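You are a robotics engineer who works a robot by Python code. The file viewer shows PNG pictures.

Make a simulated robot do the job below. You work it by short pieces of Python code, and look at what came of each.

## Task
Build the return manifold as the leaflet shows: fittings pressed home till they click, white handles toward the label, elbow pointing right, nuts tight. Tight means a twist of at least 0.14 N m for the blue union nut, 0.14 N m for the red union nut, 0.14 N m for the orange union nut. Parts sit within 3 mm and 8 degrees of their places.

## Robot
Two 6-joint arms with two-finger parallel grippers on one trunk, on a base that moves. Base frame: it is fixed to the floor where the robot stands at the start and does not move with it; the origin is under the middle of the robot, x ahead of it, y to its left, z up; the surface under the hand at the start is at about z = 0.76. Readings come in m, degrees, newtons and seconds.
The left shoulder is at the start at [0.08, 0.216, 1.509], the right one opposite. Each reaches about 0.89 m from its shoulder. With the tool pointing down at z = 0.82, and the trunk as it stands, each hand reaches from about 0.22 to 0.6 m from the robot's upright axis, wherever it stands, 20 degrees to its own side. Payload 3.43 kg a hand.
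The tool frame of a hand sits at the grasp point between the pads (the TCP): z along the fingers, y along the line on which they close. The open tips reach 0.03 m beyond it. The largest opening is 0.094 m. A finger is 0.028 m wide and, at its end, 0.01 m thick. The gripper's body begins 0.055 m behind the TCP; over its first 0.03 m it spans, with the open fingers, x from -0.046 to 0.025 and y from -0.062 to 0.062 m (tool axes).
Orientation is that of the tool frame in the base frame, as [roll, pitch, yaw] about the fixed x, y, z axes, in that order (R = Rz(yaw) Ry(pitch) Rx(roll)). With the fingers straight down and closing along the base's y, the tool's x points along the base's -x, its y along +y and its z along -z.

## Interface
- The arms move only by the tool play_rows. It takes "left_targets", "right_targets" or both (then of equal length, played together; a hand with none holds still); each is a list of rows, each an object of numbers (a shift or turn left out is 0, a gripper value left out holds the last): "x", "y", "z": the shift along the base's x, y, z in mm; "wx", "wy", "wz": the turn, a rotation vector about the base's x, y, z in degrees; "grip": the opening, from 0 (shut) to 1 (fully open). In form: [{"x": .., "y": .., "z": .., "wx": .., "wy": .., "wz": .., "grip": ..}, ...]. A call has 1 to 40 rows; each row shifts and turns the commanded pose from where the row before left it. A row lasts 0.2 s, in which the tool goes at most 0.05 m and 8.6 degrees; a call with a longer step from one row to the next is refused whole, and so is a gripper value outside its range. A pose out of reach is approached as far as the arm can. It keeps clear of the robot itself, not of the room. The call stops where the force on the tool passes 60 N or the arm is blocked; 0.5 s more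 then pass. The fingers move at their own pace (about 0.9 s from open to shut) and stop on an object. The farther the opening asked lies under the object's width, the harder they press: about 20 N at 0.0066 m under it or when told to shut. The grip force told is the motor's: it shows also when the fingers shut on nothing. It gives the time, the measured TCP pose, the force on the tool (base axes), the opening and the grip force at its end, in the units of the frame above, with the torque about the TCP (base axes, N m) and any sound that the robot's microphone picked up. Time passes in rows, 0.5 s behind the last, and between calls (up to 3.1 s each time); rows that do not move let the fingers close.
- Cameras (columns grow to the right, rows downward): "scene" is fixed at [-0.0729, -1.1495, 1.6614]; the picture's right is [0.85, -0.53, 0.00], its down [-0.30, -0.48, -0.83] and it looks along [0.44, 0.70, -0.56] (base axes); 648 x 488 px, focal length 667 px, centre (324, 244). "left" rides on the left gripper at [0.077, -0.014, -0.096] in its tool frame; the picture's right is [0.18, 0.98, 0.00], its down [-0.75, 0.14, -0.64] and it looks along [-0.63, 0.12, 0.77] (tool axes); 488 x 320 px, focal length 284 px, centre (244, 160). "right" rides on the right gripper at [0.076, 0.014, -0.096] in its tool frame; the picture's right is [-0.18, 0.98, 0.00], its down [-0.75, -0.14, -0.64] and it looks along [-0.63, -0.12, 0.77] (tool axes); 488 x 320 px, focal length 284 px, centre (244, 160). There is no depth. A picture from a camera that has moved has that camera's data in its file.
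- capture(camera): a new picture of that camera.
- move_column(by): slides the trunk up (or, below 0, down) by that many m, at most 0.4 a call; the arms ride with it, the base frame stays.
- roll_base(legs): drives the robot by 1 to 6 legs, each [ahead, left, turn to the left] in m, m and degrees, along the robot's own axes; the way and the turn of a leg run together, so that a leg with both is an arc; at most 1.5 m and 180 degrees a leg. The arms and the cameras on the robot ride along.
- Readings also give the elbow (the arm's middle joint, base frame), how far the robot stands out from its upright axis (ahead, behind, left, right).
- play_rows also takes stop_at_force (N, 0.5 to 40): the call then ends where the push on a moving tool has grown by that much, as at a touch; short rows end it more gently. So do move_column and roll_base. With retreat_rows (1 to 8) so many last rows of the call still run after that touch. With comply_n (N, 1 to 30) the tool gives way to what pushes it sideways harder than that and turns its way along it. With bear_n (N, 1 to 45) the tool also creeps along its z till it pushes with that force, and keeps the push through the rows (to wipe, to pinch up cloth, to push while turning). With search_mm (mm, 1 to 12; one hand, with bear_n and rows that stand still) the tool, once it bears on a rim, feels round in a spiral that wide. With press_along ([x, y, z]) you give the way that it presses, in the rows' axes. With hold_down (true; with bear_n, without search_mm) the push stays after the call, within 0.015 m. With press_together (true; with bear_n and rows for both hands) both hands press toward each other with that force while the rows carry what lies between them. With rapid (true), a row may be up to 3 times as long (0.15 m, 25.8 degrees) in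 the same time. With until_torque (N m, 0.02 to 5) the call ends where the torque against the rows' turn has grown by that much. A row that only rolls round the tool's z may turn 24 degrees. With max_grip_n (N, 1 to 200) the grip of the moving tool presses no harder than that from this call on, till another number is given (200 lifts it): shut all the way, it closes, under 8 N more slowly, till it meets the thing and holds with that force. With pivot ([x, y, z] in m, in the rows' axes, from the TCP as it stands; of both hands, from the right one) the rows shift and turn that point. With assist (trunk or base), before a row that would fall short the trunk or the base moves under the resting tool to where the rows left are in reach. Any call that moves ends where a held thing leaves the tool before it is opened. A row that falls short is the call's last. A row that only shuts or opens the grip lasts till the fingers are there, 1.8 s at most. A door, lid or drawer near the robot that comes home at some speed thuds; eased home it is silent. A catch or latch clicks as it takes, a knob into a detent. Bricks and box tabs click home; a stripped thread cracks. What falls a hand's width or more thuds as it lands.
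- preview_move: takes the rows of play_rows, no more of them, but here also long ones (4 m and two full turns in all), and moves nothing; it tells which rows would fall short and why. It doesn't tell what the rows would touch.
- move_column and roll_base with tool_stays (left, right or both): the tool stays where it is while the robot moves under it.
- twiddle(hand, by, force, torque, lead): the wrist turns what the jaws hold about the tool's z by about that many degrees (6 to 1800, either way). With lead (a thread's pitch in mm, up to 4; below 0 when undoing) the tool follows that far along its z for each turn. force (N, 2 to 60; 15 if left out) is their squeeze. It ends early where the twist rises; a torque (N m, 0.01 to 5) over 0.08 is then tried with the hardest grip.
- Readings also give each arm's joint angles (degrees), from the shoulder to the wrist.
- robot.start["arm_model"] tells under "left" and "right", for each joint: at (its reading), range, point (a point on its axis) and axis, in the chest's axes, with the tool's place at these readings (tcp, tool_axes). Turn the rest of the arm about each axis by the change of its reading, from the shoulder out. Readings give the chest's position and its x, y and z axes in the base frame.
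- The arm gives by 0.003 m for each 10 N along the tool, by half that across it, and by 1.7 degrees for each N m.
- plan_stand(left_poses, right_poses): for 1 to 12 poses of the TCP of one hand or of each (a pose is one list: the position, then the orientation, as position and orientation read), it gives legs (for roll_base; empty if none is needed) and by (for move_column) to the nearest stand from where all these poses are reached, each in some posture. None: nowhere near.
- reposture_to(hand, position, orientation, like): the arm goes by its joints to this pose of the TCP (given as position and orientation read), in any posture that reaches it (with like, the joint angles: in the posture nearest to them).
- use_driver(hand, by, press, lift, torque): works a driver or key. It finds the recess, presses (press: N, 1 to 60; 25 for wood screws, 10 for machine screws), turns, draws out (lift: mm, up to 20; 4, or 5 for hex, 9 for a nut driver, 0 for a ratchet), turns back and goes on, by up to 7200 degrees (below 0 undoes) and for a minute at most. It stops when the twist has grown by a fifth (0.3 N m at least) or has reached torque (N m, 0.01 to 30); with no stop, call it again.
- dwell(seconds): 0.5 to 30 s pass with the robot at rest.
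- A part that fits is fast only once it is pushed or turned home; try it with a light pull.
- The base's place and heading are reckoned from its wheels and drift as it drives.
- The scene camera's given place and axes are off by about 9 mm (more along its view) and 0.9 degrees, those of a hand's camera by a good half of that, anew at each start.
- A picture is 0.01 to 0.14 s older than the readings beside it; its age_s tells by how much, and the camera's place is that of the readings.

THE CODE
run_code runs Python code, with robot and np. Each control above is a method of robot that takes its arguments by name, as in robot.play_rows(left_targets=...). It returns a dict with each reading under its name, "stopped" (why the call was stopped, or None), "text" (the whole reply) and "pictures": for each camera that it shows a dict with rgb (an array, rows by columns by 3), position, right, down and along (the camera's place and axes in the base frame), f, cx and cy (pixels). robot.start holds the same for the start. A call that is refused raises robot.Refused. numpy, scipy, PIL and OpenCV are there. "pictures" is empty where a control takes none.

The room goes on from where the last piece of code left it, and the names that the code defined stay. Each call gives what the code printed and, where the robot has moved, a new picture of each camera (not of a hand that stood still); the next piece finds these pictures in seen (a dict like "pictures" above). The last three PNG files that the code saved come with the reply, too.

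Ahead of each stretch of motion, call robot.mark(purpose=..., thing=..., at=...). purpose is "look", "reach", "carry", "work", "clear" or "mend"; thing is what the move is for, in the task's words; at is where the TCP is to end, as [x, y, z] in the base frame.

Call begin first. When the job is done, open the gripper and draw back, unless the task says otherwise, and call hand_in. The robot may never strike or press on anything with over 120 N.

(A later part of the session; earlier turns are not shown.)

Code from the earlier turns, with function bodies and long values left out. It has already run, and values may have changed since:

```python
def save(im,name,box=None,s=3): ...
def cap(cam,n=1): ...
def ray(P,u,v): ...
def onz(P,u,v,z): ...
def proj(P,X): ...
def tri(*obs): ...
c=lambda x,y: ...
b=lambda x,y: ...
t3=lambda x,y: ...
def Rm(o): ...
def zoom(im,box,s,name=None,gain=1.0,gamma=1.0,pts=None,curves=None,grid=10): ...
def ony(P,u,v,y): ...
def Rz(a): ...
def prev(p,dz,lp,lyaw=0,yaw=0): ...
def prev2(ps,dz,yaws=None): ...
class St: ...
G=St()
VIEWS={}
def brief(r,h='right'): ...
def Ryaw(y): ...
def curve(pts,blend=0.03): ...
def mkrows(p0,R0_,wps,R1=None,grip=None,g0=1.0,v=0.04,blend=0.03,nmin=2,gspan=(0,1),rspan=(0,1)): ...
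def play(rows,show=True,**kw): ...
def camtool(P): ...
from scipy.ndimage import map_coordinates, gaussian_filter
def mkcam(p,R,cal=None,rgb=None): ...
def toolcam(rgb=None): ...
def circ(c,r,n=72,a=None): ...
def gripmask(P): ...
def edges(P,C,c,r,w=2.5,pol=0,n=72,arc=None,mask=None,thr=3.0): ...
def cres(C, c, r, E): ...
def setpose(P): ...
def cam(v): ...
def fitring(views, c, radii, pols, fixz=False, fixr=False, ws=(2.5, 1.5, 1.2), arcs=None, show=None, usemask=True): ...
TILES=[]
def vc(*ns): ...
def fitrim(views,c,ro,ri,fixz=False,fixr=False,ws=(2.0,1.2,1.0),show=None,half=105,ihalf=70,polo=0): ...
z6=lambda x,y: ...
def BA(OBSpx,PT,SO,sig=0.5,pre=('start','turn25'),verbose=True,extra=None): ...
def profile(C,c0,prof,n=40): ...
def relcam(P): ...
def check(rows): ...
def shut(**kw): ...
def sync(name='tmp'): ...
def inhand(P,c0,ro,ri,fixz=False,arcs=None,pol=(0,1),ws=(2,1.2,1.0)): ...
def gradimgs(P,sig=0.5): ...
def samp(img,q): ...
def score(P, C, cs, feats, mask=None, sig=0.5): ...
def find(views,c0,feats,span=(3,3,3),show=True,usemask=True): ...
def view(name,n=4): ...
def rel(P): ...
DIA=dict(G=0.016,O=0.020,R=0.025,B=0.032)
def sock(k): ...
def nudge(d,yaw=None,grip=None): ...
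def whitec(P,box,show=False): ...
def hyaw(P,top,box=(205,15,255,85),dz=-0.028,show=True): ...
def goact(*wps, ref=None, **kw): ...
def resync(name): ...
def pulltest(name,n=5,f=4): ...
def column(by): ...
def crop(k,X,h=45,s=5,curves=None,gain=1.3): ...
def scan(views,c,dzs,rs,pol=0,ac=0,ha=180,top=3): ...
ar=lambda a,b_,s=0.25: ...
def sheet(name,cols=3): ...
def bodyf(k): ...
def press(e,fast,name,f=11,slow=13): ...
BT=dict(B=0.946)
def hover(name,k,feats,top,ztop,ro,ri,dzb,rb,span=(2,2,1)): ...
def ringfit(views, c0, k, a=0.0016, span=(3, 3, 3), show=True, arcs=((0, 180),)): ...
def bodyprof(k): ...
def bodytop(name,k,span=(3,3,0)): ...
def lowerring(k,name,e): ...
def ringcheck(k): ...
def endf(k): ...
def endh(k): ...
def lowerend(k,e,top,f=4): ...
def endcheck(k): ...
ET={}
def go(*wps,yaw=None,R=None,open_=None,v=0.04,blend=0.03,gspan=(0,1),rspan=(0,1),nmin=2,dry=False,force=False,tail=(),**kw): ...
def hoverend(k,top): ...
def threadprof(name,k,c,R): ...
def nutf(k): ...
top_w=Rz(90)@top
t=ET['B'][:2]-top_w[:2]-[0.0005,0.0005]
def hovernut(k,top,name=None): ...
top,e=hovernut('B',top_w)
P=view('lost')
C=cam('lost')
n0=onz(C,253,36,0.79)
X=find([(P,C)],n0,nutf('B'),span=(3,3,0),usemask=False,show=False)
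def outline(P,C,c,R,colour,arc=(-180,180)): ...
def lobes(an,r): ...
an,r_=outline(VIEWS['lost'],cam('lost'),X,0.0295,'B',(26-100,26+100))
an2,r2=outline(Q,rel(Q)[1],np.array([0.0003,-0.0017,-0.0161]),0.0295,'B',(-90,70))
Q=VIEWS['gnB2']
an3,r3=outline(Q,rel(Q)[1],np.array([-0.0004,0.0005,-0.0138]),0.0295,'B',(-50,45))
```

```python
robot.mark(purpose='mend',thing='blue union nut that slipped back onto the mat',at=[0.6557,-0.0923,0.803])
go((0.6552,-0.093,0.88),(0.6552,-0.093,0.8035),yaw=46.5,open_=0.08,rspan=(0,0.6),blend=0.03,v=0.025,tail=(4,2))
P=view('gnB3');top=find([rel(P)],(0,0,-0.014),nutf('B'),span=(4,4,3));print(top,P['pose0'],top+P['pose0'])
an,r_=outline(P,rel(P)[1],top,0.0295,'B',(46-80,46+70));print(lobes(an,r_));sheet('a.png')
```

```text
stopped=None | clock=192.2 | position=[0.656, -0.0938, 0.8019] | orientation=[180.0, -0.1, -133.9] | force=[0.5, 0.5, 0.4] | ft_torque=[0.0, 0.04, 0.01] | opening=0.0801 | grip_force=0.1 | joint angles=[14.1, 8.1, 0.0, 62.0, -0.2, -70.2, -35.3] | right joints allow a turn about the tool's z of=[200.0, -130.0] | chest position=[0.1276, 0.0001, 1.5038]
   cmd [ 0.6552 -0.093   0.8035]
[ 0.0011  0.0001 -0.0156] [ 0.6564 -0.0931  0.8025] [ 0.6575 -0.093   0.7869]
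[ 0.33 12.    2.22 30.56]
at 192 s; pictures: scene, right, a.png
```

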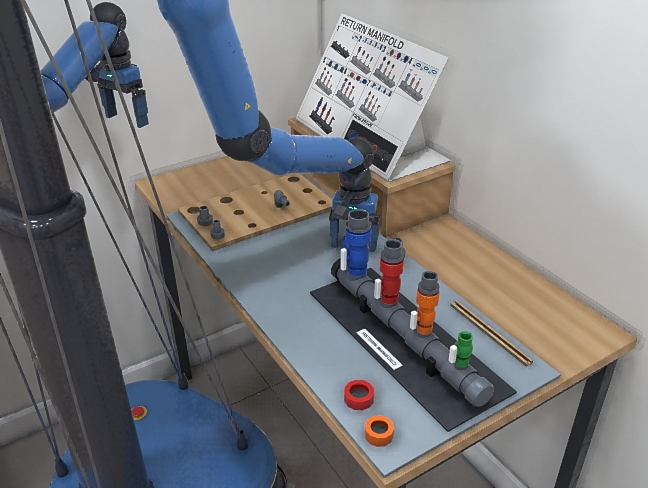

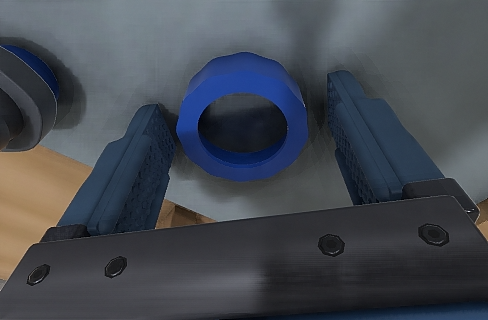

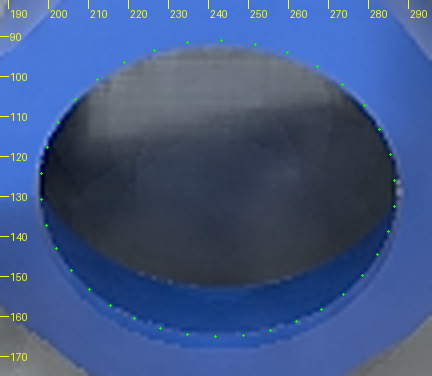

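```python
def nutf(k):
    r=DIA[k]/2;return [(0,r+0.0046,0,0,180),(0,r+0.0139,0,0,60),(0,r+0.0139,0,180,60)]
shut()
P=view('gnB4');top=find([rel(P)],(0,0,-0.0125),nutf('B'),span=(3,3,2));print(top)
robot.mark(purpose='carry',thing='blue union nut onto the blue union',at=[0.561,-0.243,0.972])
r=play([dict(z=3.0),dict(z=5.0),dict(z=6.0),dict(z=6.0)])
P=view('gnB5');top=find([rel(P)],top,nutf('B'),span=(3,3,3));print(top);sheet('a.png')
```

```text
stopped=None | clock=193.4 | position=[0.656, -0.0935, 0.8023] | orientation=[180.0, -0.1, -133.9] | force=[-0.5, -1.3, 0.8] | mean force=[-0.19, -0.23, 0.21] | ft_torque=[0.0, 0.02, -0.02] | opening=0.0596 | grip_force=19.9 | joint angles=[14.1, 8.1, 0.0, 62.0, -0.1, -70.3, -35.3] | right joints allow a turn about the tool's z of=[200.0, -130.0] | chest position=[0.1275, 0.0001, 1.5038]
   cmd [ 0.6552 -0.093   0.8035]
[-0.0005 -0.0001 -0.0126]
stopped=None | clock=194.7 | position=[0.6574, -0.093, 0.8224] | orientation=[-179.9, -0.1, -133.9] | force=[0.0, 0.4, 0.3] | ft_torque=[-0.03, -0.04, 0.04] | opening=0.0595 | grip_force=20.1 | joint angles=[14.2, 6.3, 0.0, 68.4, -0.2, -74.8, -35.4] | right joints allow a turn about the tool's z of=[200.0, -130.0] | chest position=[0.1275, 0.0001, 1.5038]
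   cmd [ 0.6552 -0.093   0.8235]
[-0.0008 -0.0002 -0.0124]
at 195 s; pictures: scene, right, a.png
```

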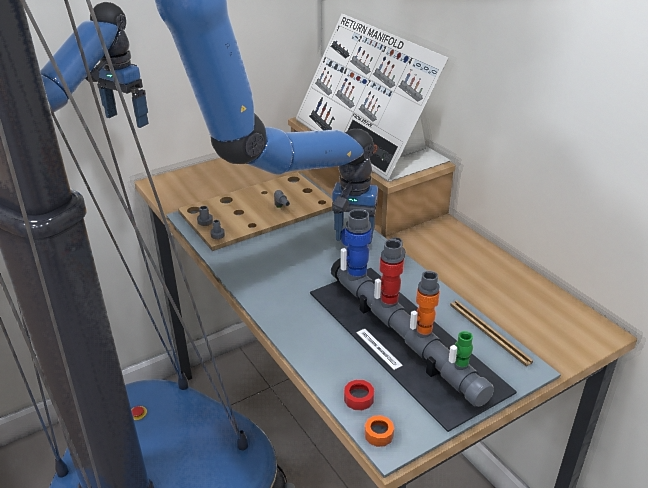

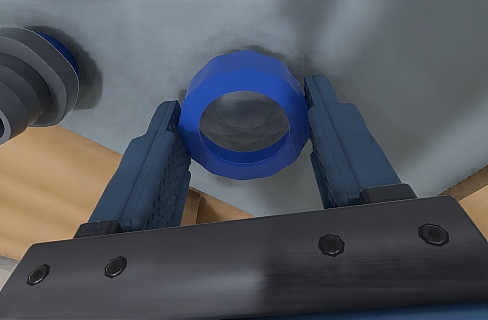

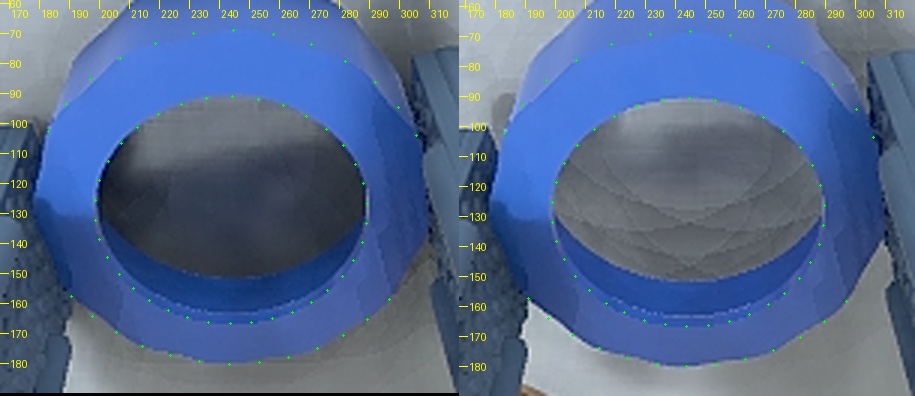

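```python
t=ET['B'][:2]-top[:2]-[0.0005,0.0005]
r=go((G.p[0],G.p[1],1.022),(t[0],t[1],1.024),(t[0],t[1],ET['B'][2]+0.006-top[2]),blend=[0.07,0.012],v=0.032,tail=(6,4,2))
if not r['stopped']: top,e=hovernut('B',top)
```

```text
stopped=None | clock=198.4 | position=[0.5622, -0.2441, 0.9875] | orientation=[-179.9, -0.1, -133.9] | force=[0.0, 0.5, -0.5] | ft_torque=[0.01, 0.02, -0.01] | opening=0.0595 | grip_force=20.2 | joint angles=[41.5, -10.8, 0.0, 116.7, -0.2, -105.9, -62.8] | right joints allow a turn about the tool's z of=[230.0, -110.0] | chest position=[0.1277, 0.0001, 1.5038]
   cmd [ 0.5615 -0.2437  0.9882]
in hand [-0.0006 -0.0002 -0.0125] pose [ 0.5616 -0.2438  0.9875] end [ 0.5637 -0.2427  0.9698] err [0.0027 0.0013] by axis [0.0002 0.0006] lag [ 0.0001 -0.0001 -0.0007]
at 198 s; pictures: scene, right, a.png
```

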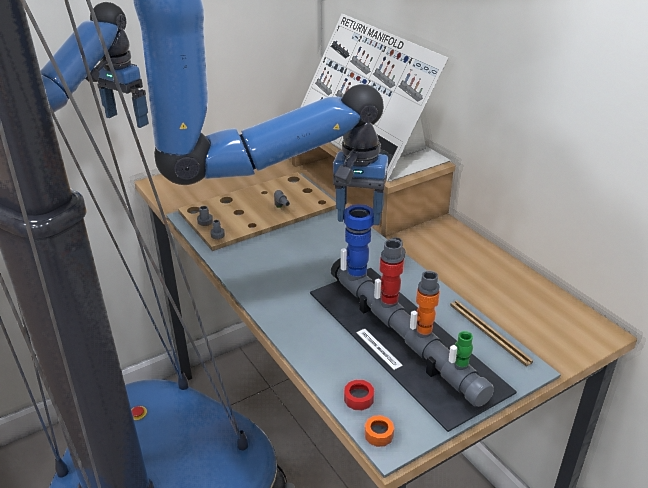

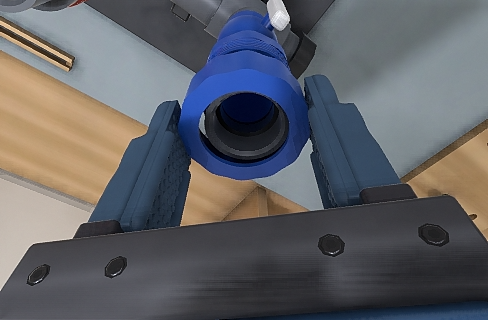

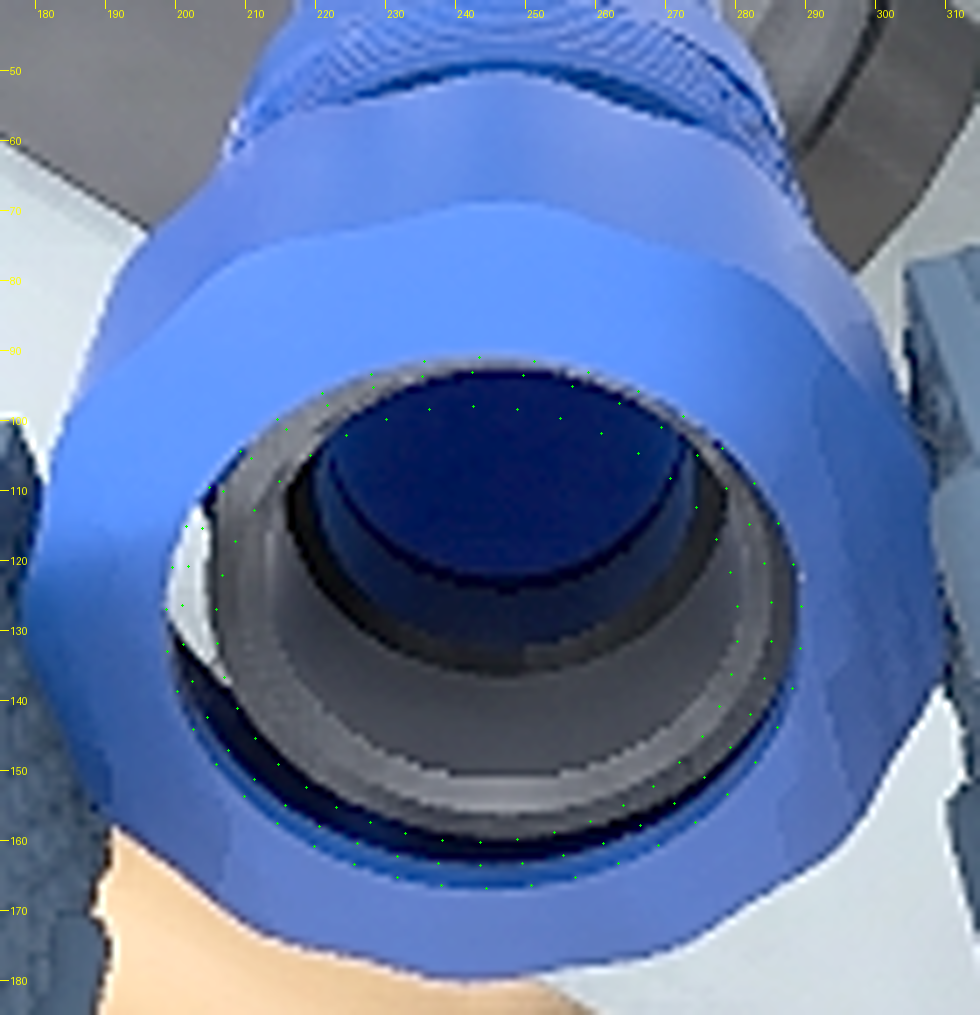

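```python
def hovernut(k,top,name=None,new=True):
    name=name or 'overn'+k;P=view(name) if new else VIEWS[name];r=DIA[k]/2
    top=find([rel(P)],top,nutf(k),span=(2,2,0),show=False)
    X=find([(P,cam(name))],ET[k],[(0,r+0.0017,1,180,45),(0,r+0.004,-1,0,70),(-0.0025,r+0.0002,1,0,60)],span=(2,2,0),usemask=False,show=False)
    e=X[:2]-top[:2]-P['pose0'][:2];print('in hand',top,'pose',P['pose0'],'end',X,'err',e,'by axis',ET[k][:2]-top[:2]-P['pose0'][:2],'lag',P['pose0']-P['cmd'])
    TILES.append(zoom(P['rgb'],(185,75,305,180),8,gain=1.5,gamma=0.7,curves=profile(cam(name),X,[(0,r+0.004),(0,r+0.0017)])+profile(rel(P)[1],top,[(0,r+0.0046)])));sheet('a.png')
    return top,e
top,e=hovernut('B',top,new=False)
```

```text
in hand [-0.0006 -0.0002 -0.0125] pose [ 0.5616 -0.2438  0.9875] end [ 0.5606 -0.2427  0.9698] err [-0.0004  0.0013] by axis [0.0002 0.0006] lag [ 0.0001 -0.0001 -0.0007]
at 198 s; pictures: a.png
```

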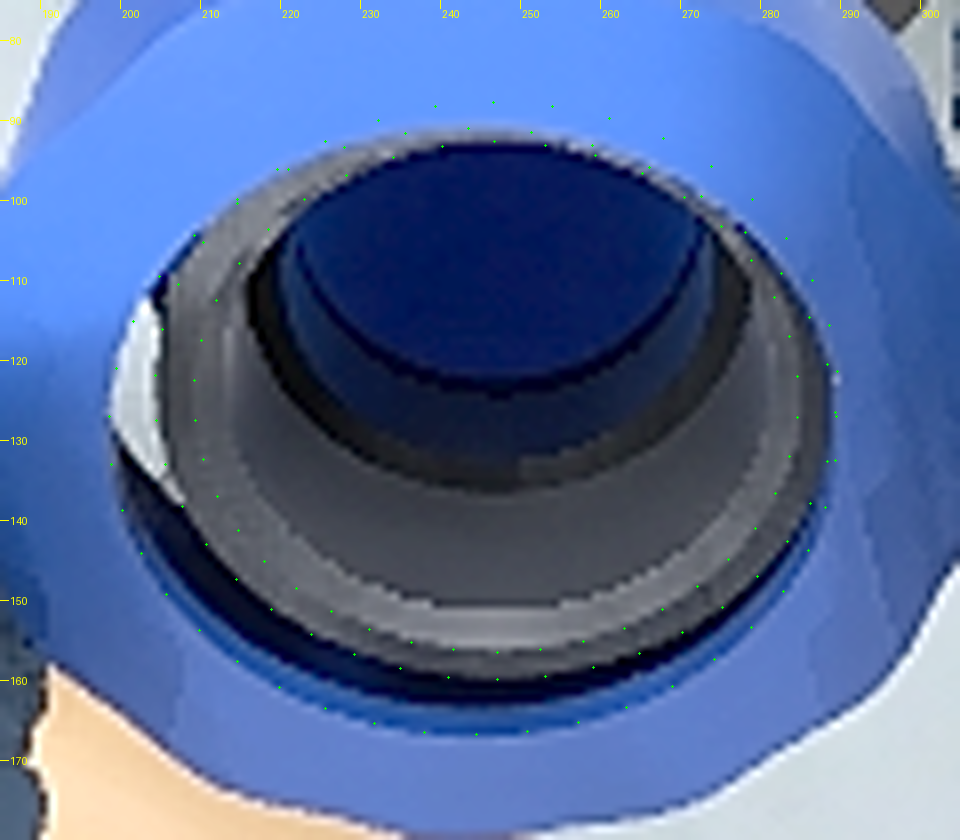

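```python
play([dict(x=-0.4,y=1.2,z=-0.6)])
top,e=hovernut('B',top)
```

```text
stopped=None | clock=198.8 | position=[0.5631, -0.2439, 0.9866] | orientation=[-179.9, -0.1, -133.9] | force=[0.3, -0.8, 0.7] | ft_torque=[0.0, -0.01, 0.02] | opening=0.0595 | grip_force=20.7 | joint angles=[41.2, -10.7, 0.0, 116.6, -0.2, -105.9, -62.6] | right joints allow a turn about the tool's z of=[230.0, -110.0] | chest position=[0.1275, 0.0, 1.5038]
   cmd [ 0.5611 -0.2425  0.9876]
in hand [-0.0006 -0.0002 -0.0125] pose [ 0.5626 -0.2433  0.9875] end [ 0.5612 -0.243   0.9698] err [-0.0008  0.0005] by axis [-0.0008  0.0001] lag [ 0.0015 -0.0008 -0.0001]
at 199 s; pictures: scene, a.png
```

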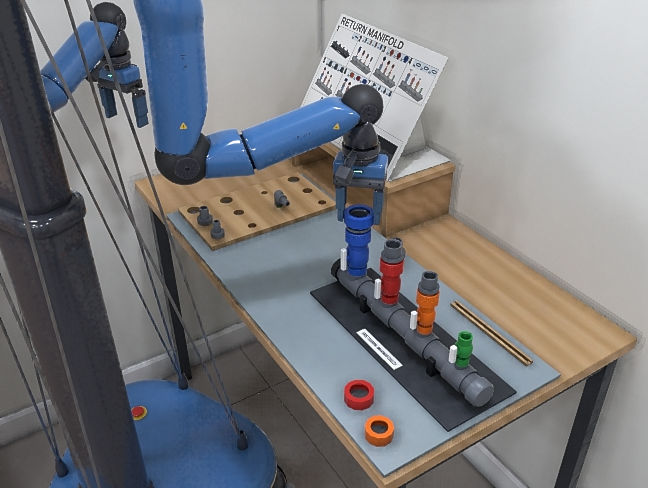

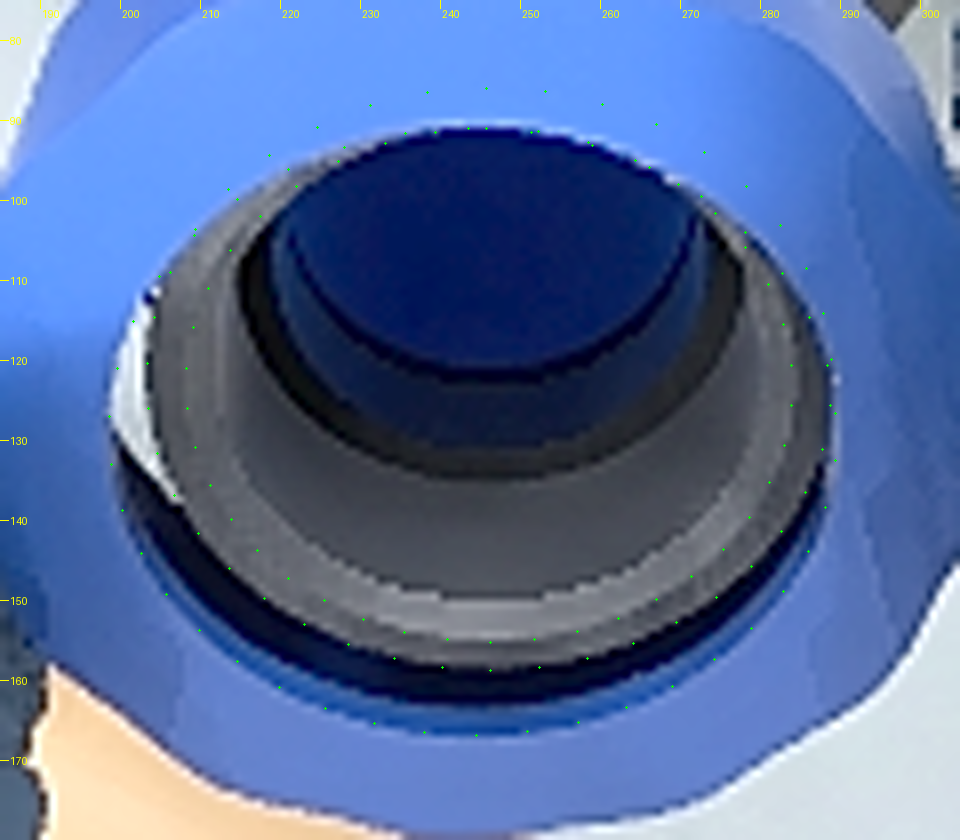

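```python
r=play([dict(x=-0.2,z=-1.0)]+[dict(z=-1.0)]*4+[dict(z=-2.0)]*10,stop_at_force=3)
P=resync('onB');print(P['pose0'],'nut top',P['pose0'][2]+top[2],'vs shoulder',P['pose0'][2]+top[2]-0.0195-(BT['B']-0.007))
print(find([rel(P)],top,nutf('B'),span=(2,2,2),show=False))
zoom(P['rgb'],(165,30,325,190),6,'a.png',gain=1.5,gamma=0.7)
```

```text
stopped=stopped in row 12 (right hand): the force on the tool changed by as much as was asked; the commanded pose now lies on the row's line, as far along as the tool got | clock=201.7 | position=[0.5607, -0.2432, 0.9718] | orientation=[180.0, -0.1, -133.9] | force=[-0.6, -0.4, 0.0] | ft_torque=[0.02, 0.04, -0.05] | opening=0.0595 | grip_force=19.8 | joint angles=[41.4, -11.3, 0.0, 114.3, -0.2, -103.1, -62.7] | right joints allow a turn about the tool's z of=[230.0, -110.0] | chest position=[0.1275, 0.0001, 1.5038] | stopped in row 12 (right hand)=the force on the tool changed by as much as was asked; the commanded pose now lies on the row's line, as far along as the tool got
   cmd [ 0.5609 -0.2425  0.9626]
[ 0.5605 -0.2429  0.9719] nut top 0.9594266140924557 vs shoulder 0.0005266140924556906
[-0.0008 -0.0004 -0.0129]
at 202 s; pictures: scene, right, a.png
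```

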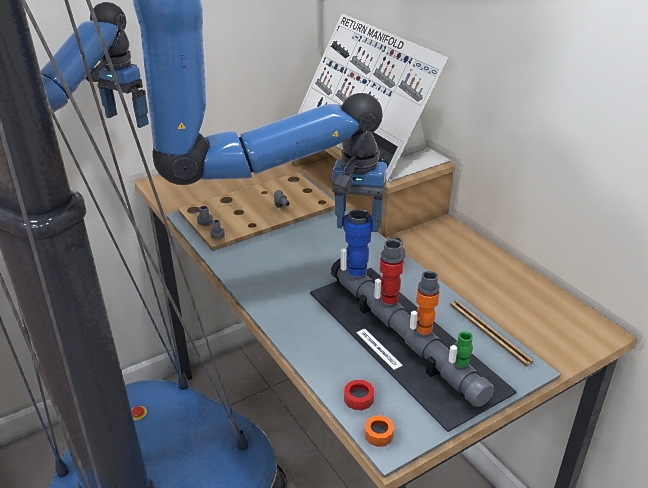

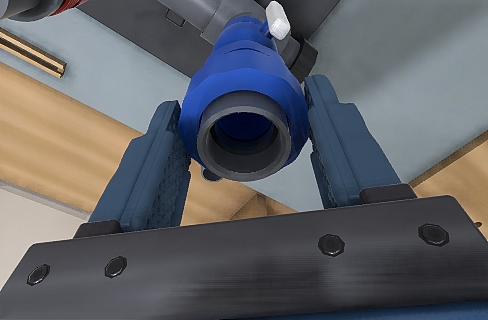

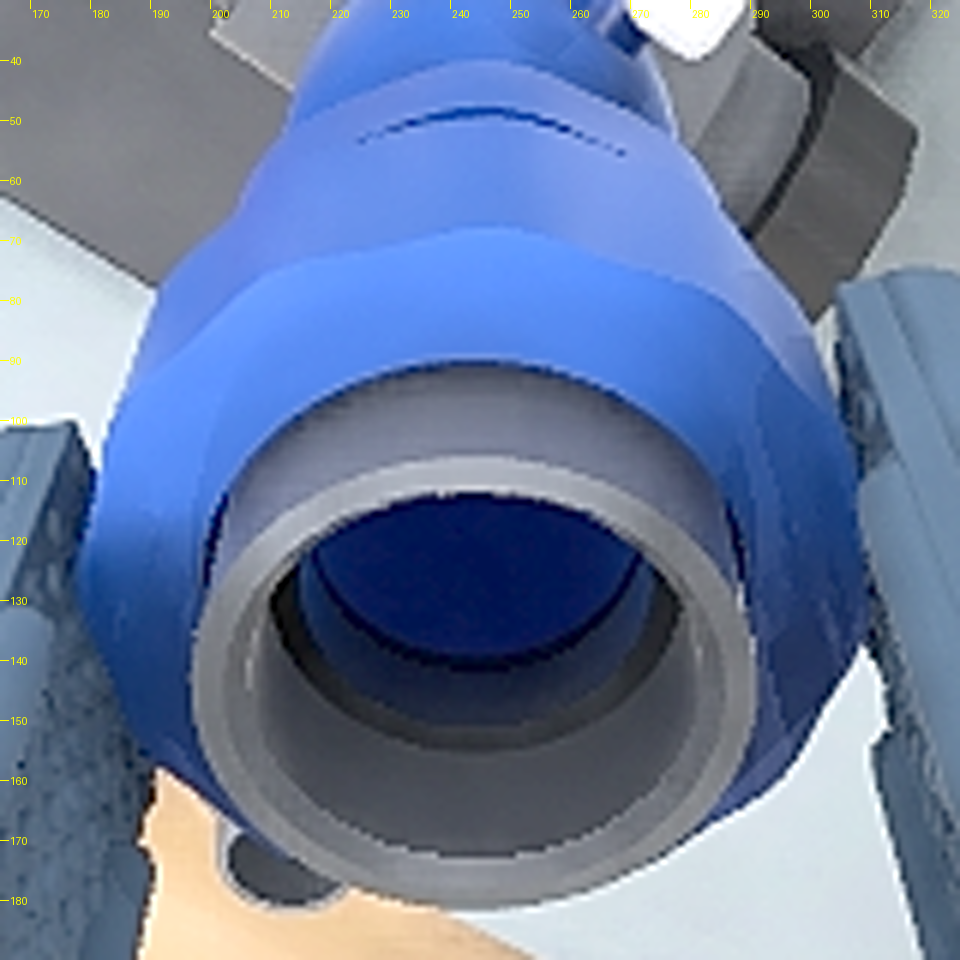

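```python
robot.mark(purpose='work',thing='screw the blue union nut tight',at=[0.561,-0.243,0.962])
z0=G.last['right_position'][2]
rows=[dict(wz=-8.0),dict(wz=-14.0)]+[dict(wz=-20.0)]*9+[dict(wz=-12.0)]
r=play(rows,bear_n=4,until_torque=0.15,pivot=[-0.0006,-0.0002,0.0]);print(r['text'][-500:])
P=view('st1B');print('sank mm',(z0-r['right_position'][2])*1000,P['pose0'])
t2=find([rel(P)],(0,0,-0.0125),nutf('B')[1:],span=(2,2,2),show=False);print(t2)
zoom(P['rgb'],(165,30,325,190),6,'a.png',gain=1.5,gamma=0.7)
```

```text
stopped=None | clock=204.8 | position=[0.5593, -0.2437, 0.9704] | orientation=[179.8, 0.0, 12.3] | force=[-2.4, -4.7, 4.4] | ft_torque=[-0.02, 0.08, 0.05] | opening=0.0595 | grip_force=19.9 | joint angles=[41.4, -11.5, 0.0, 114.2, -0.2, -102.6, 151.1] | right joints allow a turn about the tool's z of=[20.0, -320.0] | chest position=[0.1261, -0.0009, 1.5039]
   cmd [ 0.5609 -0.2425  0.9709]
e: [-0.02, 0.08, 0.05]
right_opening: 0.0595
right_grip_force: 19.9
right_joint angles: [41.4, -11.5, 0.0, 114.2, -0.2, -102.6, 151.1]
right_elbow: [0.2563, -0.1507, 1.1451]
right joints allow a turn about the tool's z of: [20.0, -320.0]
trunk travel left (down, up): [-0.835, 0.005]
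robot x, y, heading: [0.1238, 0.0016, 24.5]
stands out: [0.39, 0.407, 0.352, 0.456]
chest position: [0.1261, -0.0009, 1.5039]
chest axes: [[0.9075, 0.4201, 0.0007], [-0.4201, 0.9075, 0.0003], [-0.0005, -0.0006, 1.0]]
sank mm 1.3999999999999568 [ 0.5595 -0.2434  0.9704]
[ 0.0001 -0.0006 -0.0139]
at 205 s; pictures: scene, right, a.png
```

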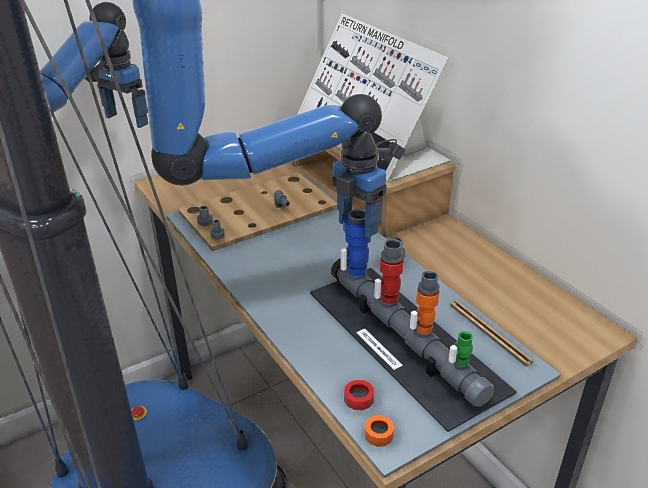

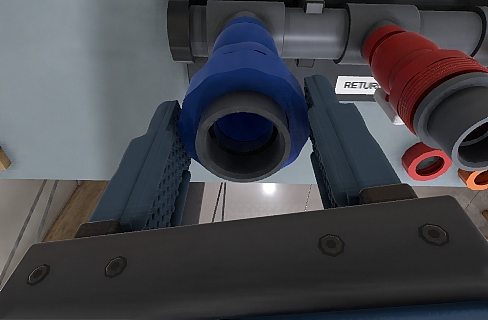

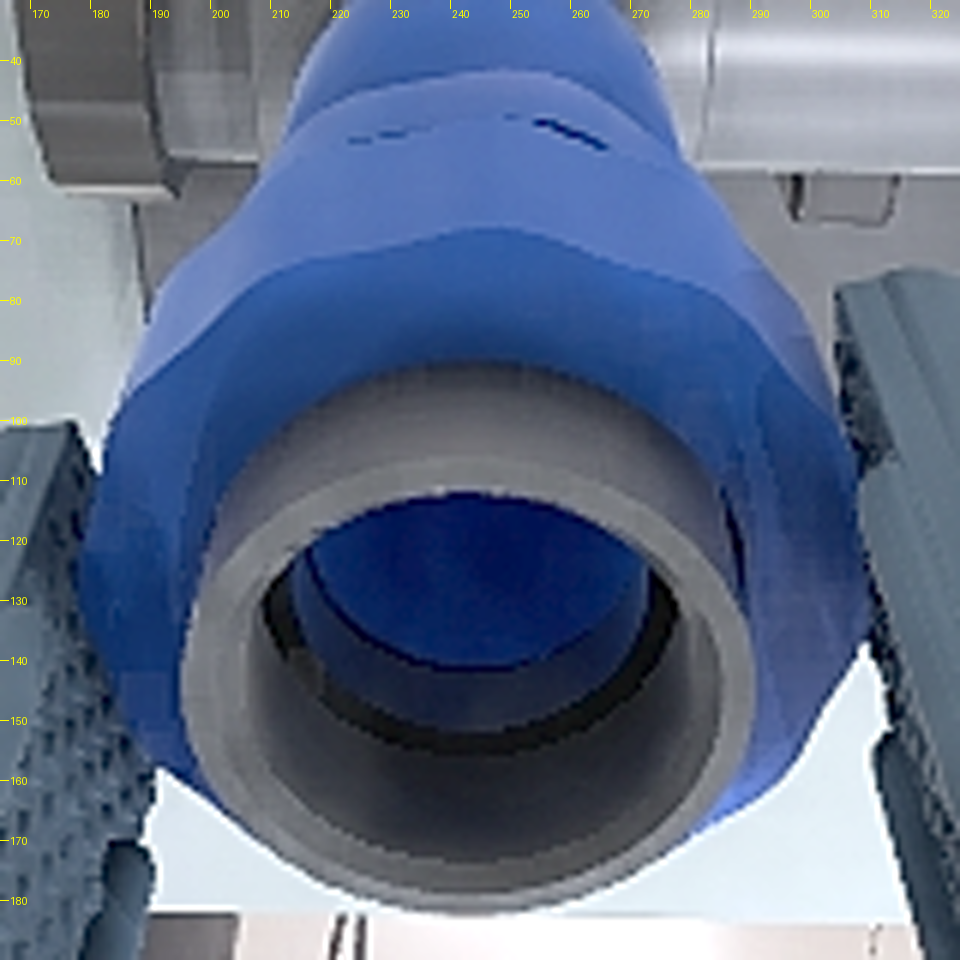

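```python
r=robot.twiddle(hand='right',by=720,force=15,torque=0.22,lead=2.5);G.last=r;brief(r)
def nutstate(k,name):
    P=view(name);G.p=P['pose0'].copy();G.R=P['R0'].copy();P['cmd']=G.p.copy();C=cam(name);r=DIA[k]/2
    X=find([(P,C)],ET[k],endf(k),span=(2,2,2),usemask=False,show=False)
    zs=np.arange(-0.024,-0.006,0.0001);s=score(P,C,X+np.outer(zs,[0,0,1.]),[(0,r+0.0043,0,180,50),(0,r+0.0139,0,180,60)])
    dz=zs[s.argmax()];print('end top',X,'nut top below end top mm',round(dz*1000,1),'pose',P['pose0'])
    zoom(P['rgb'],(165,30,325,200),6,'a.png',gain=1.5,gamma=0.7,curves=profile(C,X,[(0,r+0.004),(dz,r+0.0046),(dz,r+0.0139)]));return X,dz
nutstate('B','tw1B')
```

```text
stopped=None | clock=249.9 | position=[0.5601, -0.2431, 0.9658] | orientation=[179.1, -0.1, 12.0] | force=[-0.9, 0.2, 0.0] | mean force=[0.33, 0.03, 0.41] | ft_torque=[-0.01, 0.0, 0.02] | opening=0.0747 | grip_force=0.1 | joint angles=[40.9, -11.8, 0.0, 113.6, -0.8, -101.3, 151.7] | chest position=[0.1272, 0.0003, 1.5047] | fingers rolled=720.0 | strokes=5
end top [ 0.5603 -0.2433  0.9703] nut top below end top mm -16.4 pose [ 0.5605 -0.2428  0.9655]
at 250 s; pictures: scene, right, a.png
```

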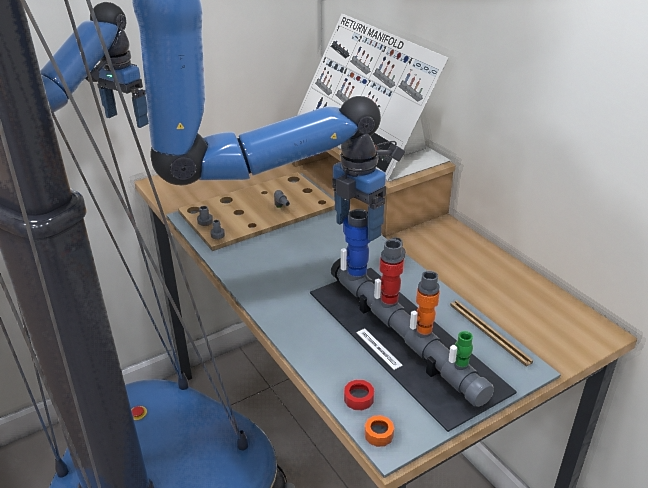

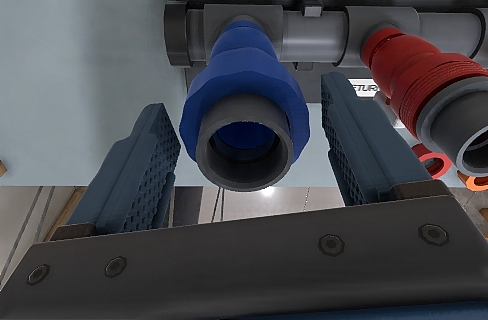

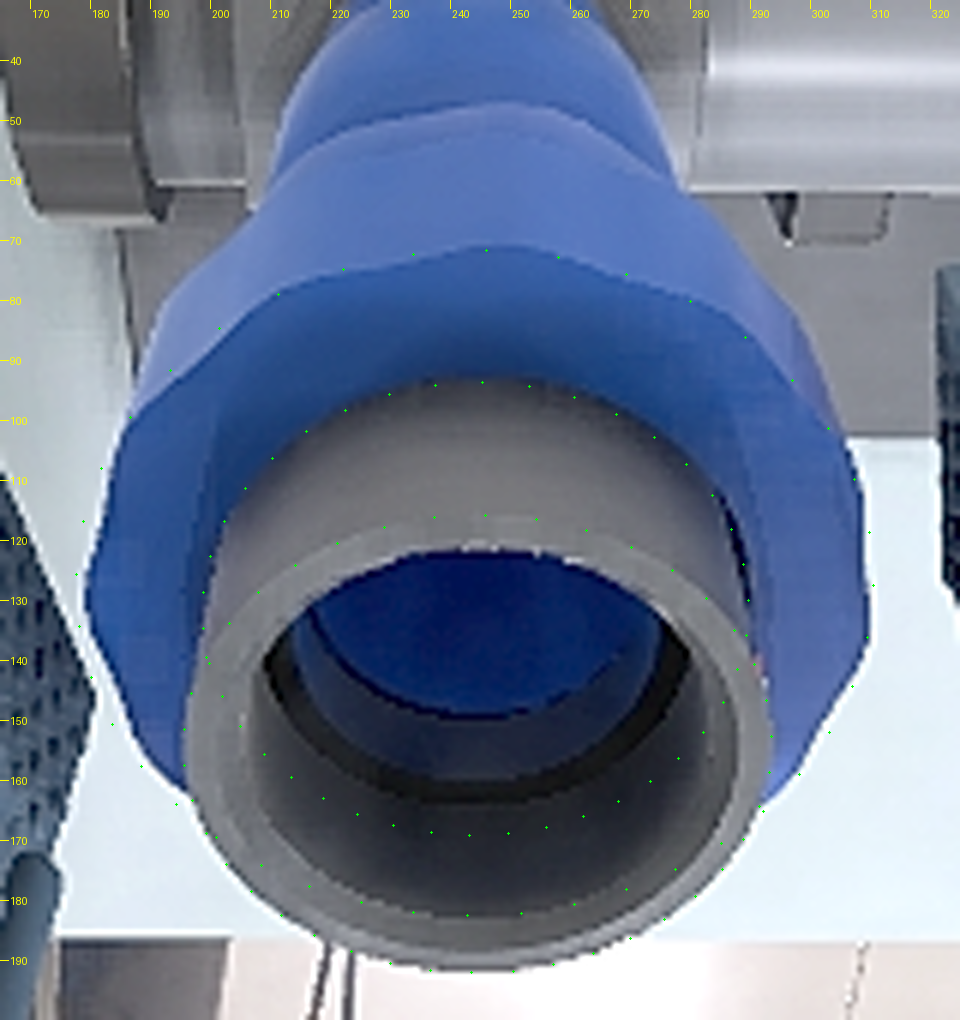

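```python
r=robot.twiddle(hand='right',by=1080,force=15,torque=0.22,lead=2.5);G.last=r;brief(r)
nutstate('B','tw2B')
```

```text
stopped=the twist at the wrist rose to the torque asked for | clock=281.4 | position=[0.5597, -0.244, 0.9632] | orientation=[-179.1, -0.1, -142.7] | force=[-0.7, 0.2, -0.1] | mean force=[0.08, -0.32, -0.01] | ft_torque=[-0.01, 0.01, -0.01] | opening=0.0744 | grip_force=0.0 | joint angles=[41.1, -11.9, 0.0, 113.5, -0.6, -101.0, -53.7] | chest position=[0.1272, 0.0003, 1.5047] | fingers rolled=209.0 | strokes=4
end top [ 0.5594 -0.2433  0.9697] nut top below end top mm -21.0 pose [ 0.5594 -0.2434  0.9639]
at 281 s; pictures: scene, right, a.png
```

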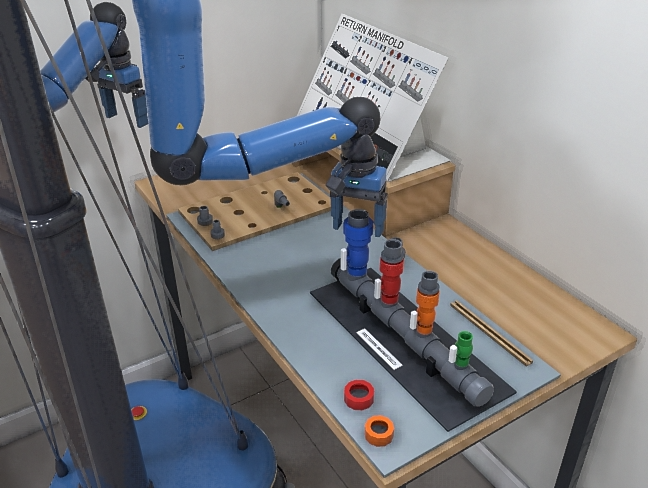

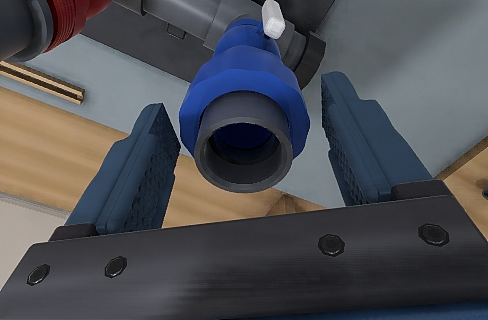

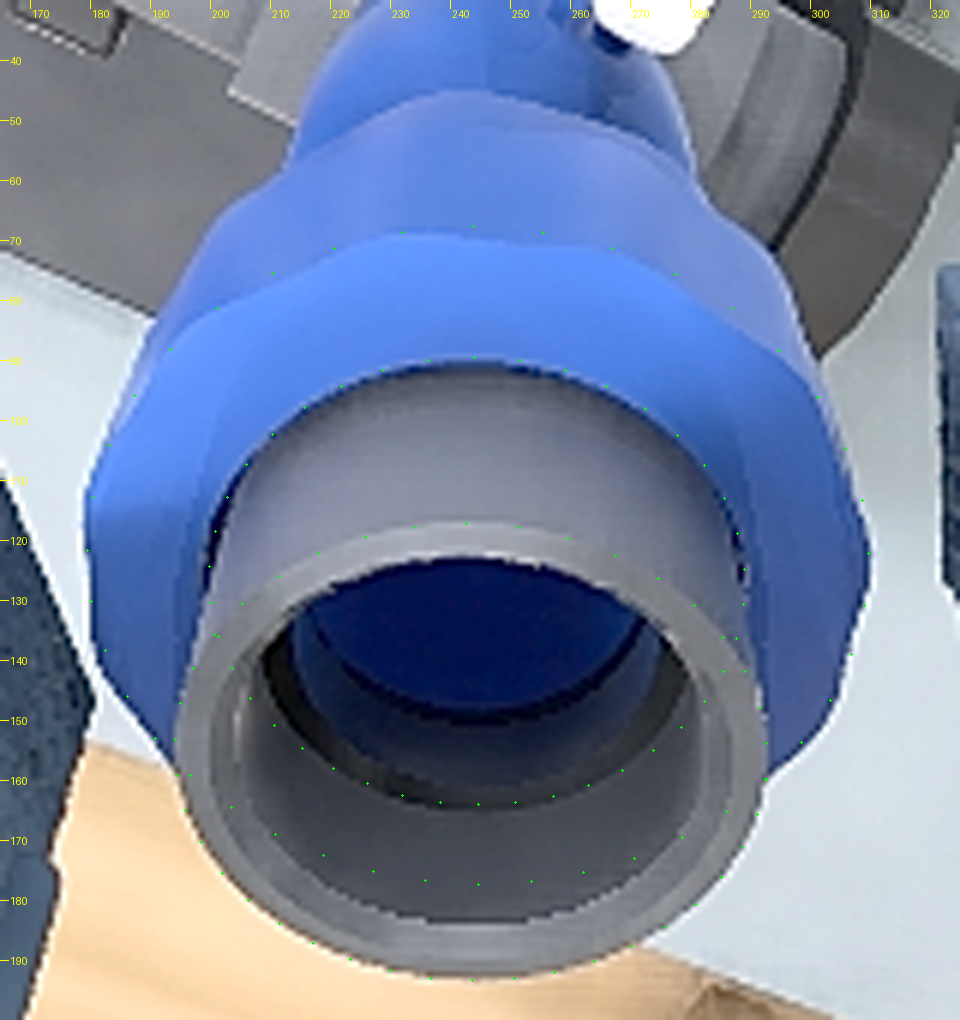

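```python
def lobeang(name,k,zrel):
    P=VIEWS[name];c=find([rel(P)],(0,0,zrel),nutf(k)[1:2],span=(2,2,0),show=False)
    y=np.degrees(np.arctan2(P['R0'][1,0],P['R0'][0,0]))+180
    # far side of the nut may be hidden by the neck: use the two flanks
    a1,r1=outline(P,rel(P)[1],c,DIA[k]/2+0.0137,k,(y+45,y+110));a2,r2=outline(P,rel(P)[1],c,DIA[k]/2+0.0137,k,(y-110,y-45))
    a=np.radians(np.r_[a1,a2]);r=np.r_[r1,r2];s=np.r_[np.ones(len(a1)),np.zeros(len(a2))]
    A=np.stack([s,1-s,s*np.cos(a),(1-s)*np.cos(a),s*np.sin(a),(1-s)*np.sin(a),np.cos(12*a),np.sin(12*a)],1);x=np.linalg.lstsq(A,r,rcond=None)[0]
    return round(np.degrees(np.arctan2(x[7],x[6]))/12,1),round(np.hypot(x[6],x[7])*1000,2)
print('lobe',lobeang('tw2B','B',-0.0138))
shut();y0=G.last['right_orientation'][2];t0=G.last['right_ft_torque']
r=play([dict(wz=-1.0)]*16,until_torque=0.2)
print('turned',y0-r['right_orientation'][2])
P=view('chkB');G.p=P['pose0'].copy();G.R=P['R0'].copy();print('lobe',lobeang('chkB','B',-0.0138))
for k in ('tw2B','chkB'):TILES.append(zoom(VIEWS[k]['rgb'],(165,30,325,200),5,gain=1.5,gamma=0.7))
sheet('a.png')
```

```text
lobe (np.float64(14.6), np.float64(0.46))
stopped=None | clock=282.8 | position=[0.5604, -0.2431, 0.9655] | orientation=[-179.2, -0.1, -142.7] | force=[-0.2, 1.0, 0.7] | mean force=[0.06, -0.14, 0.64] | ft_torque=[0.04, 0.03, -0.02] | opening=0.0576 | grip_force=19.9 | joint angles=[41.1, -11.8, 0.0, 113.6, -0.6, -101.1, -53.7] | right joints allow a turn about the tool's z of=[220.0, -110.0] | chest position=[0.1271, 0.0003, 1.5047]
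   cmd [ 0.5594 -0.2434  0.9639]
stopped=stopped in row 3 (right hand): the torque grew by the amount asked; the commanded pose is now the measured one | clock=283.6 | position=[0.5604, -0.2432, 0.9655] | orientation=[-179.2, -0.1, -143.4] | force=[-1.3, -0.8, 0.6] | ft_torque=[0.05, 0.01, -0.13] | opening=0.0576 | grip_force=20.2 | joint angles=[41.1, -11.8, 0.0, 113.6, -0.6, -101.2, -53.1] | right joints allow a turn about the tool's z of=[220.0, -110.0] | chest position=[0.1271, 0.0004, 1.5047] | stopped in row 3 (right hand)=the torque grew by the amount asked; the commanded pose is now the measured one
   cmd [ 0.5594 -0.2434  0.9639]
turned 0.700000000000017
lobe (np.float64(-10.4), np.float64(0.45))
at 284 s; pictures: scene, right, a.png
```

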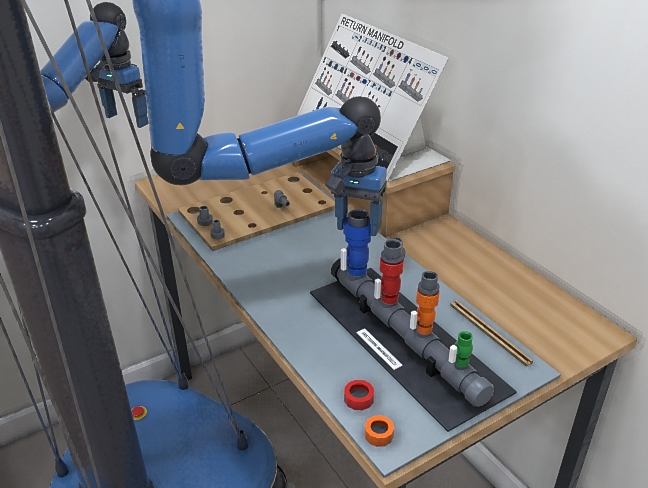

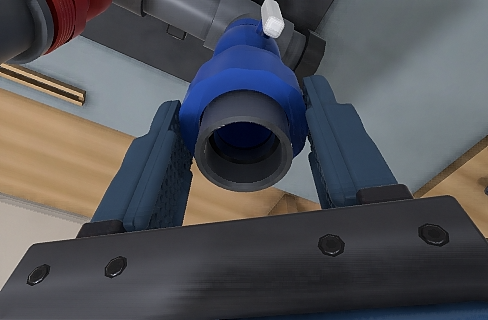

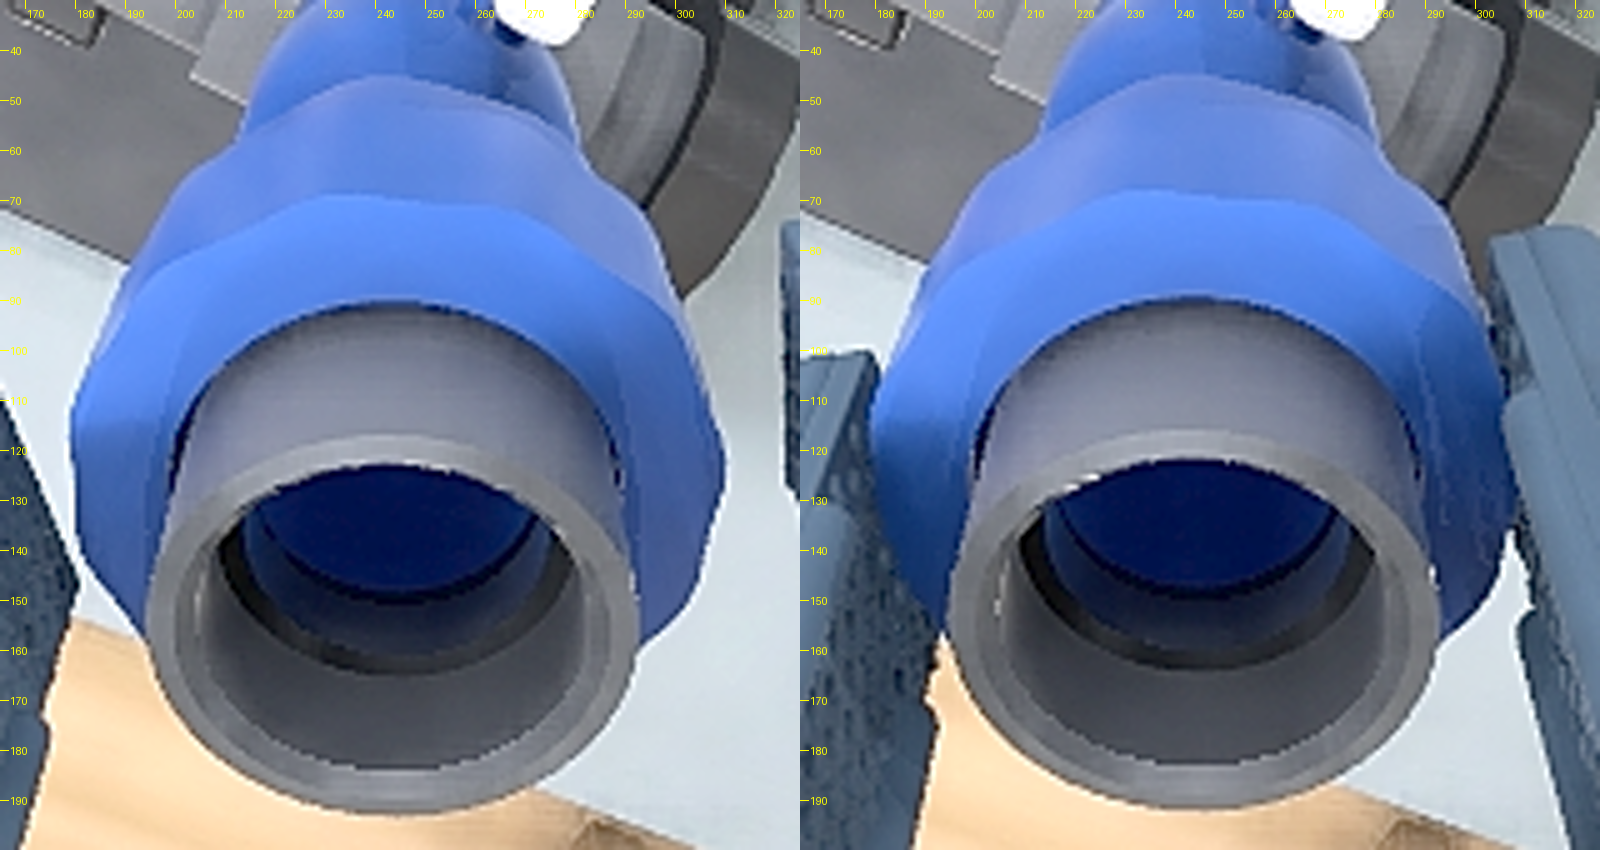

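```python
NUT=dict(R=np.array([0.4009,-0.4838,0.790]),O=np.array([0.3842,-0.5666,0.790]))
for k in 'RO':
    NUT[k]=find(vc('overrO','inrO','overeO','releO'),NUT[k],nutf(k)[:2],span=(3,3,0),show=False)
    for v in ('overrO','releO'):
        C=cam(v);d=NUT[k]-C['position'];a=np.degrees(np.arctan2(d[1],d[0]))
        an,r_=outline(VIEWS[v],C,NUT[k],DIA[k]/2+0.0137,k,(a-80,a+80));print(k,v,NUT[k],lobes(an,r_))
```

```text
R overrO [ 0.4008 -0.4837  0.79  ] [ 0.38 12.    8.69 25.92]
R releO [ 0.4008 -0.4837  0.79  ] [ 0.36 12.    8.25 25.96]
O overrO [ 0.3837 -0.5669  0.79  ] [  0.33  12.   -11.09  23.29]
O releO [ 0.3837 -0.5669  0.79  ] [ 0.37 13.    4.9  22.39]
at 284 s; pictures: none, as the robot has not moved
```

```python
robot.mark(purpose='clear',thing='blue union nut',at=[0.56,-0.243,1.012])
play([dict(grip=0.074/0.094)],show=False)
robot.mark(purpose='reach',thing='red union nut',at=[0.4008,-0.4837,0.803])
g=NUT['R']
go((G.p[0],G.p[1],1.018),(0.46,-0.40,1.0),(g[0],g[1],0.90),(g[0],g[1],0.8035),yaw=53.5,rspan=(0.2,0.8),blend=[0.012,0.06,0.04],v=0.045,tail=(5,3))
P=view('gnR');top=find([rel(P)],(0,0,-0.0135),nutf('R'),span=(4,4,2));print(top,P['pose0'],top+P['pose0'])
an,r_=outline(P,rel(P)[1],top,0.026,'R',(53-80,53+70));print(lobes(an,r_));sheet('a.png')
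```

```text
stopped=None | clock=285.8 | position=[0.5192, -0.3039, 1.0086] | orientation=[-179.2, 0.1, -141.3] | force=[0.3, 0.7, -0.6] | ft_torque=[0.01, 0.0, 0.0] | opening=0.0735 | grip_force=0.0 | joint angles=[56.6, -13.0, 0.0, 122.5, -0.2, -108.7, -70.6] | right hand out of reach, approached as far as the arm can=row 5 (row 5: the arm would meet the robot's body; short by 0.043 m and 3.0 degrees) | right joints allow a turn about the tool's z of=[240.0, -100.0] | chest position=[0.1277, 0.0007, 1.5047]
   cmd [ 0.4008 -0.4837  0.8035]
[-0.0026  0.0028 -0.0111] [ 0.5184 -0.3035  1.0087] [ 0.5158 -0.3007  0.9976]
[ 0.97  8.    0.08 23.62]
at 286 s; pictures: scene, right, a.png
```

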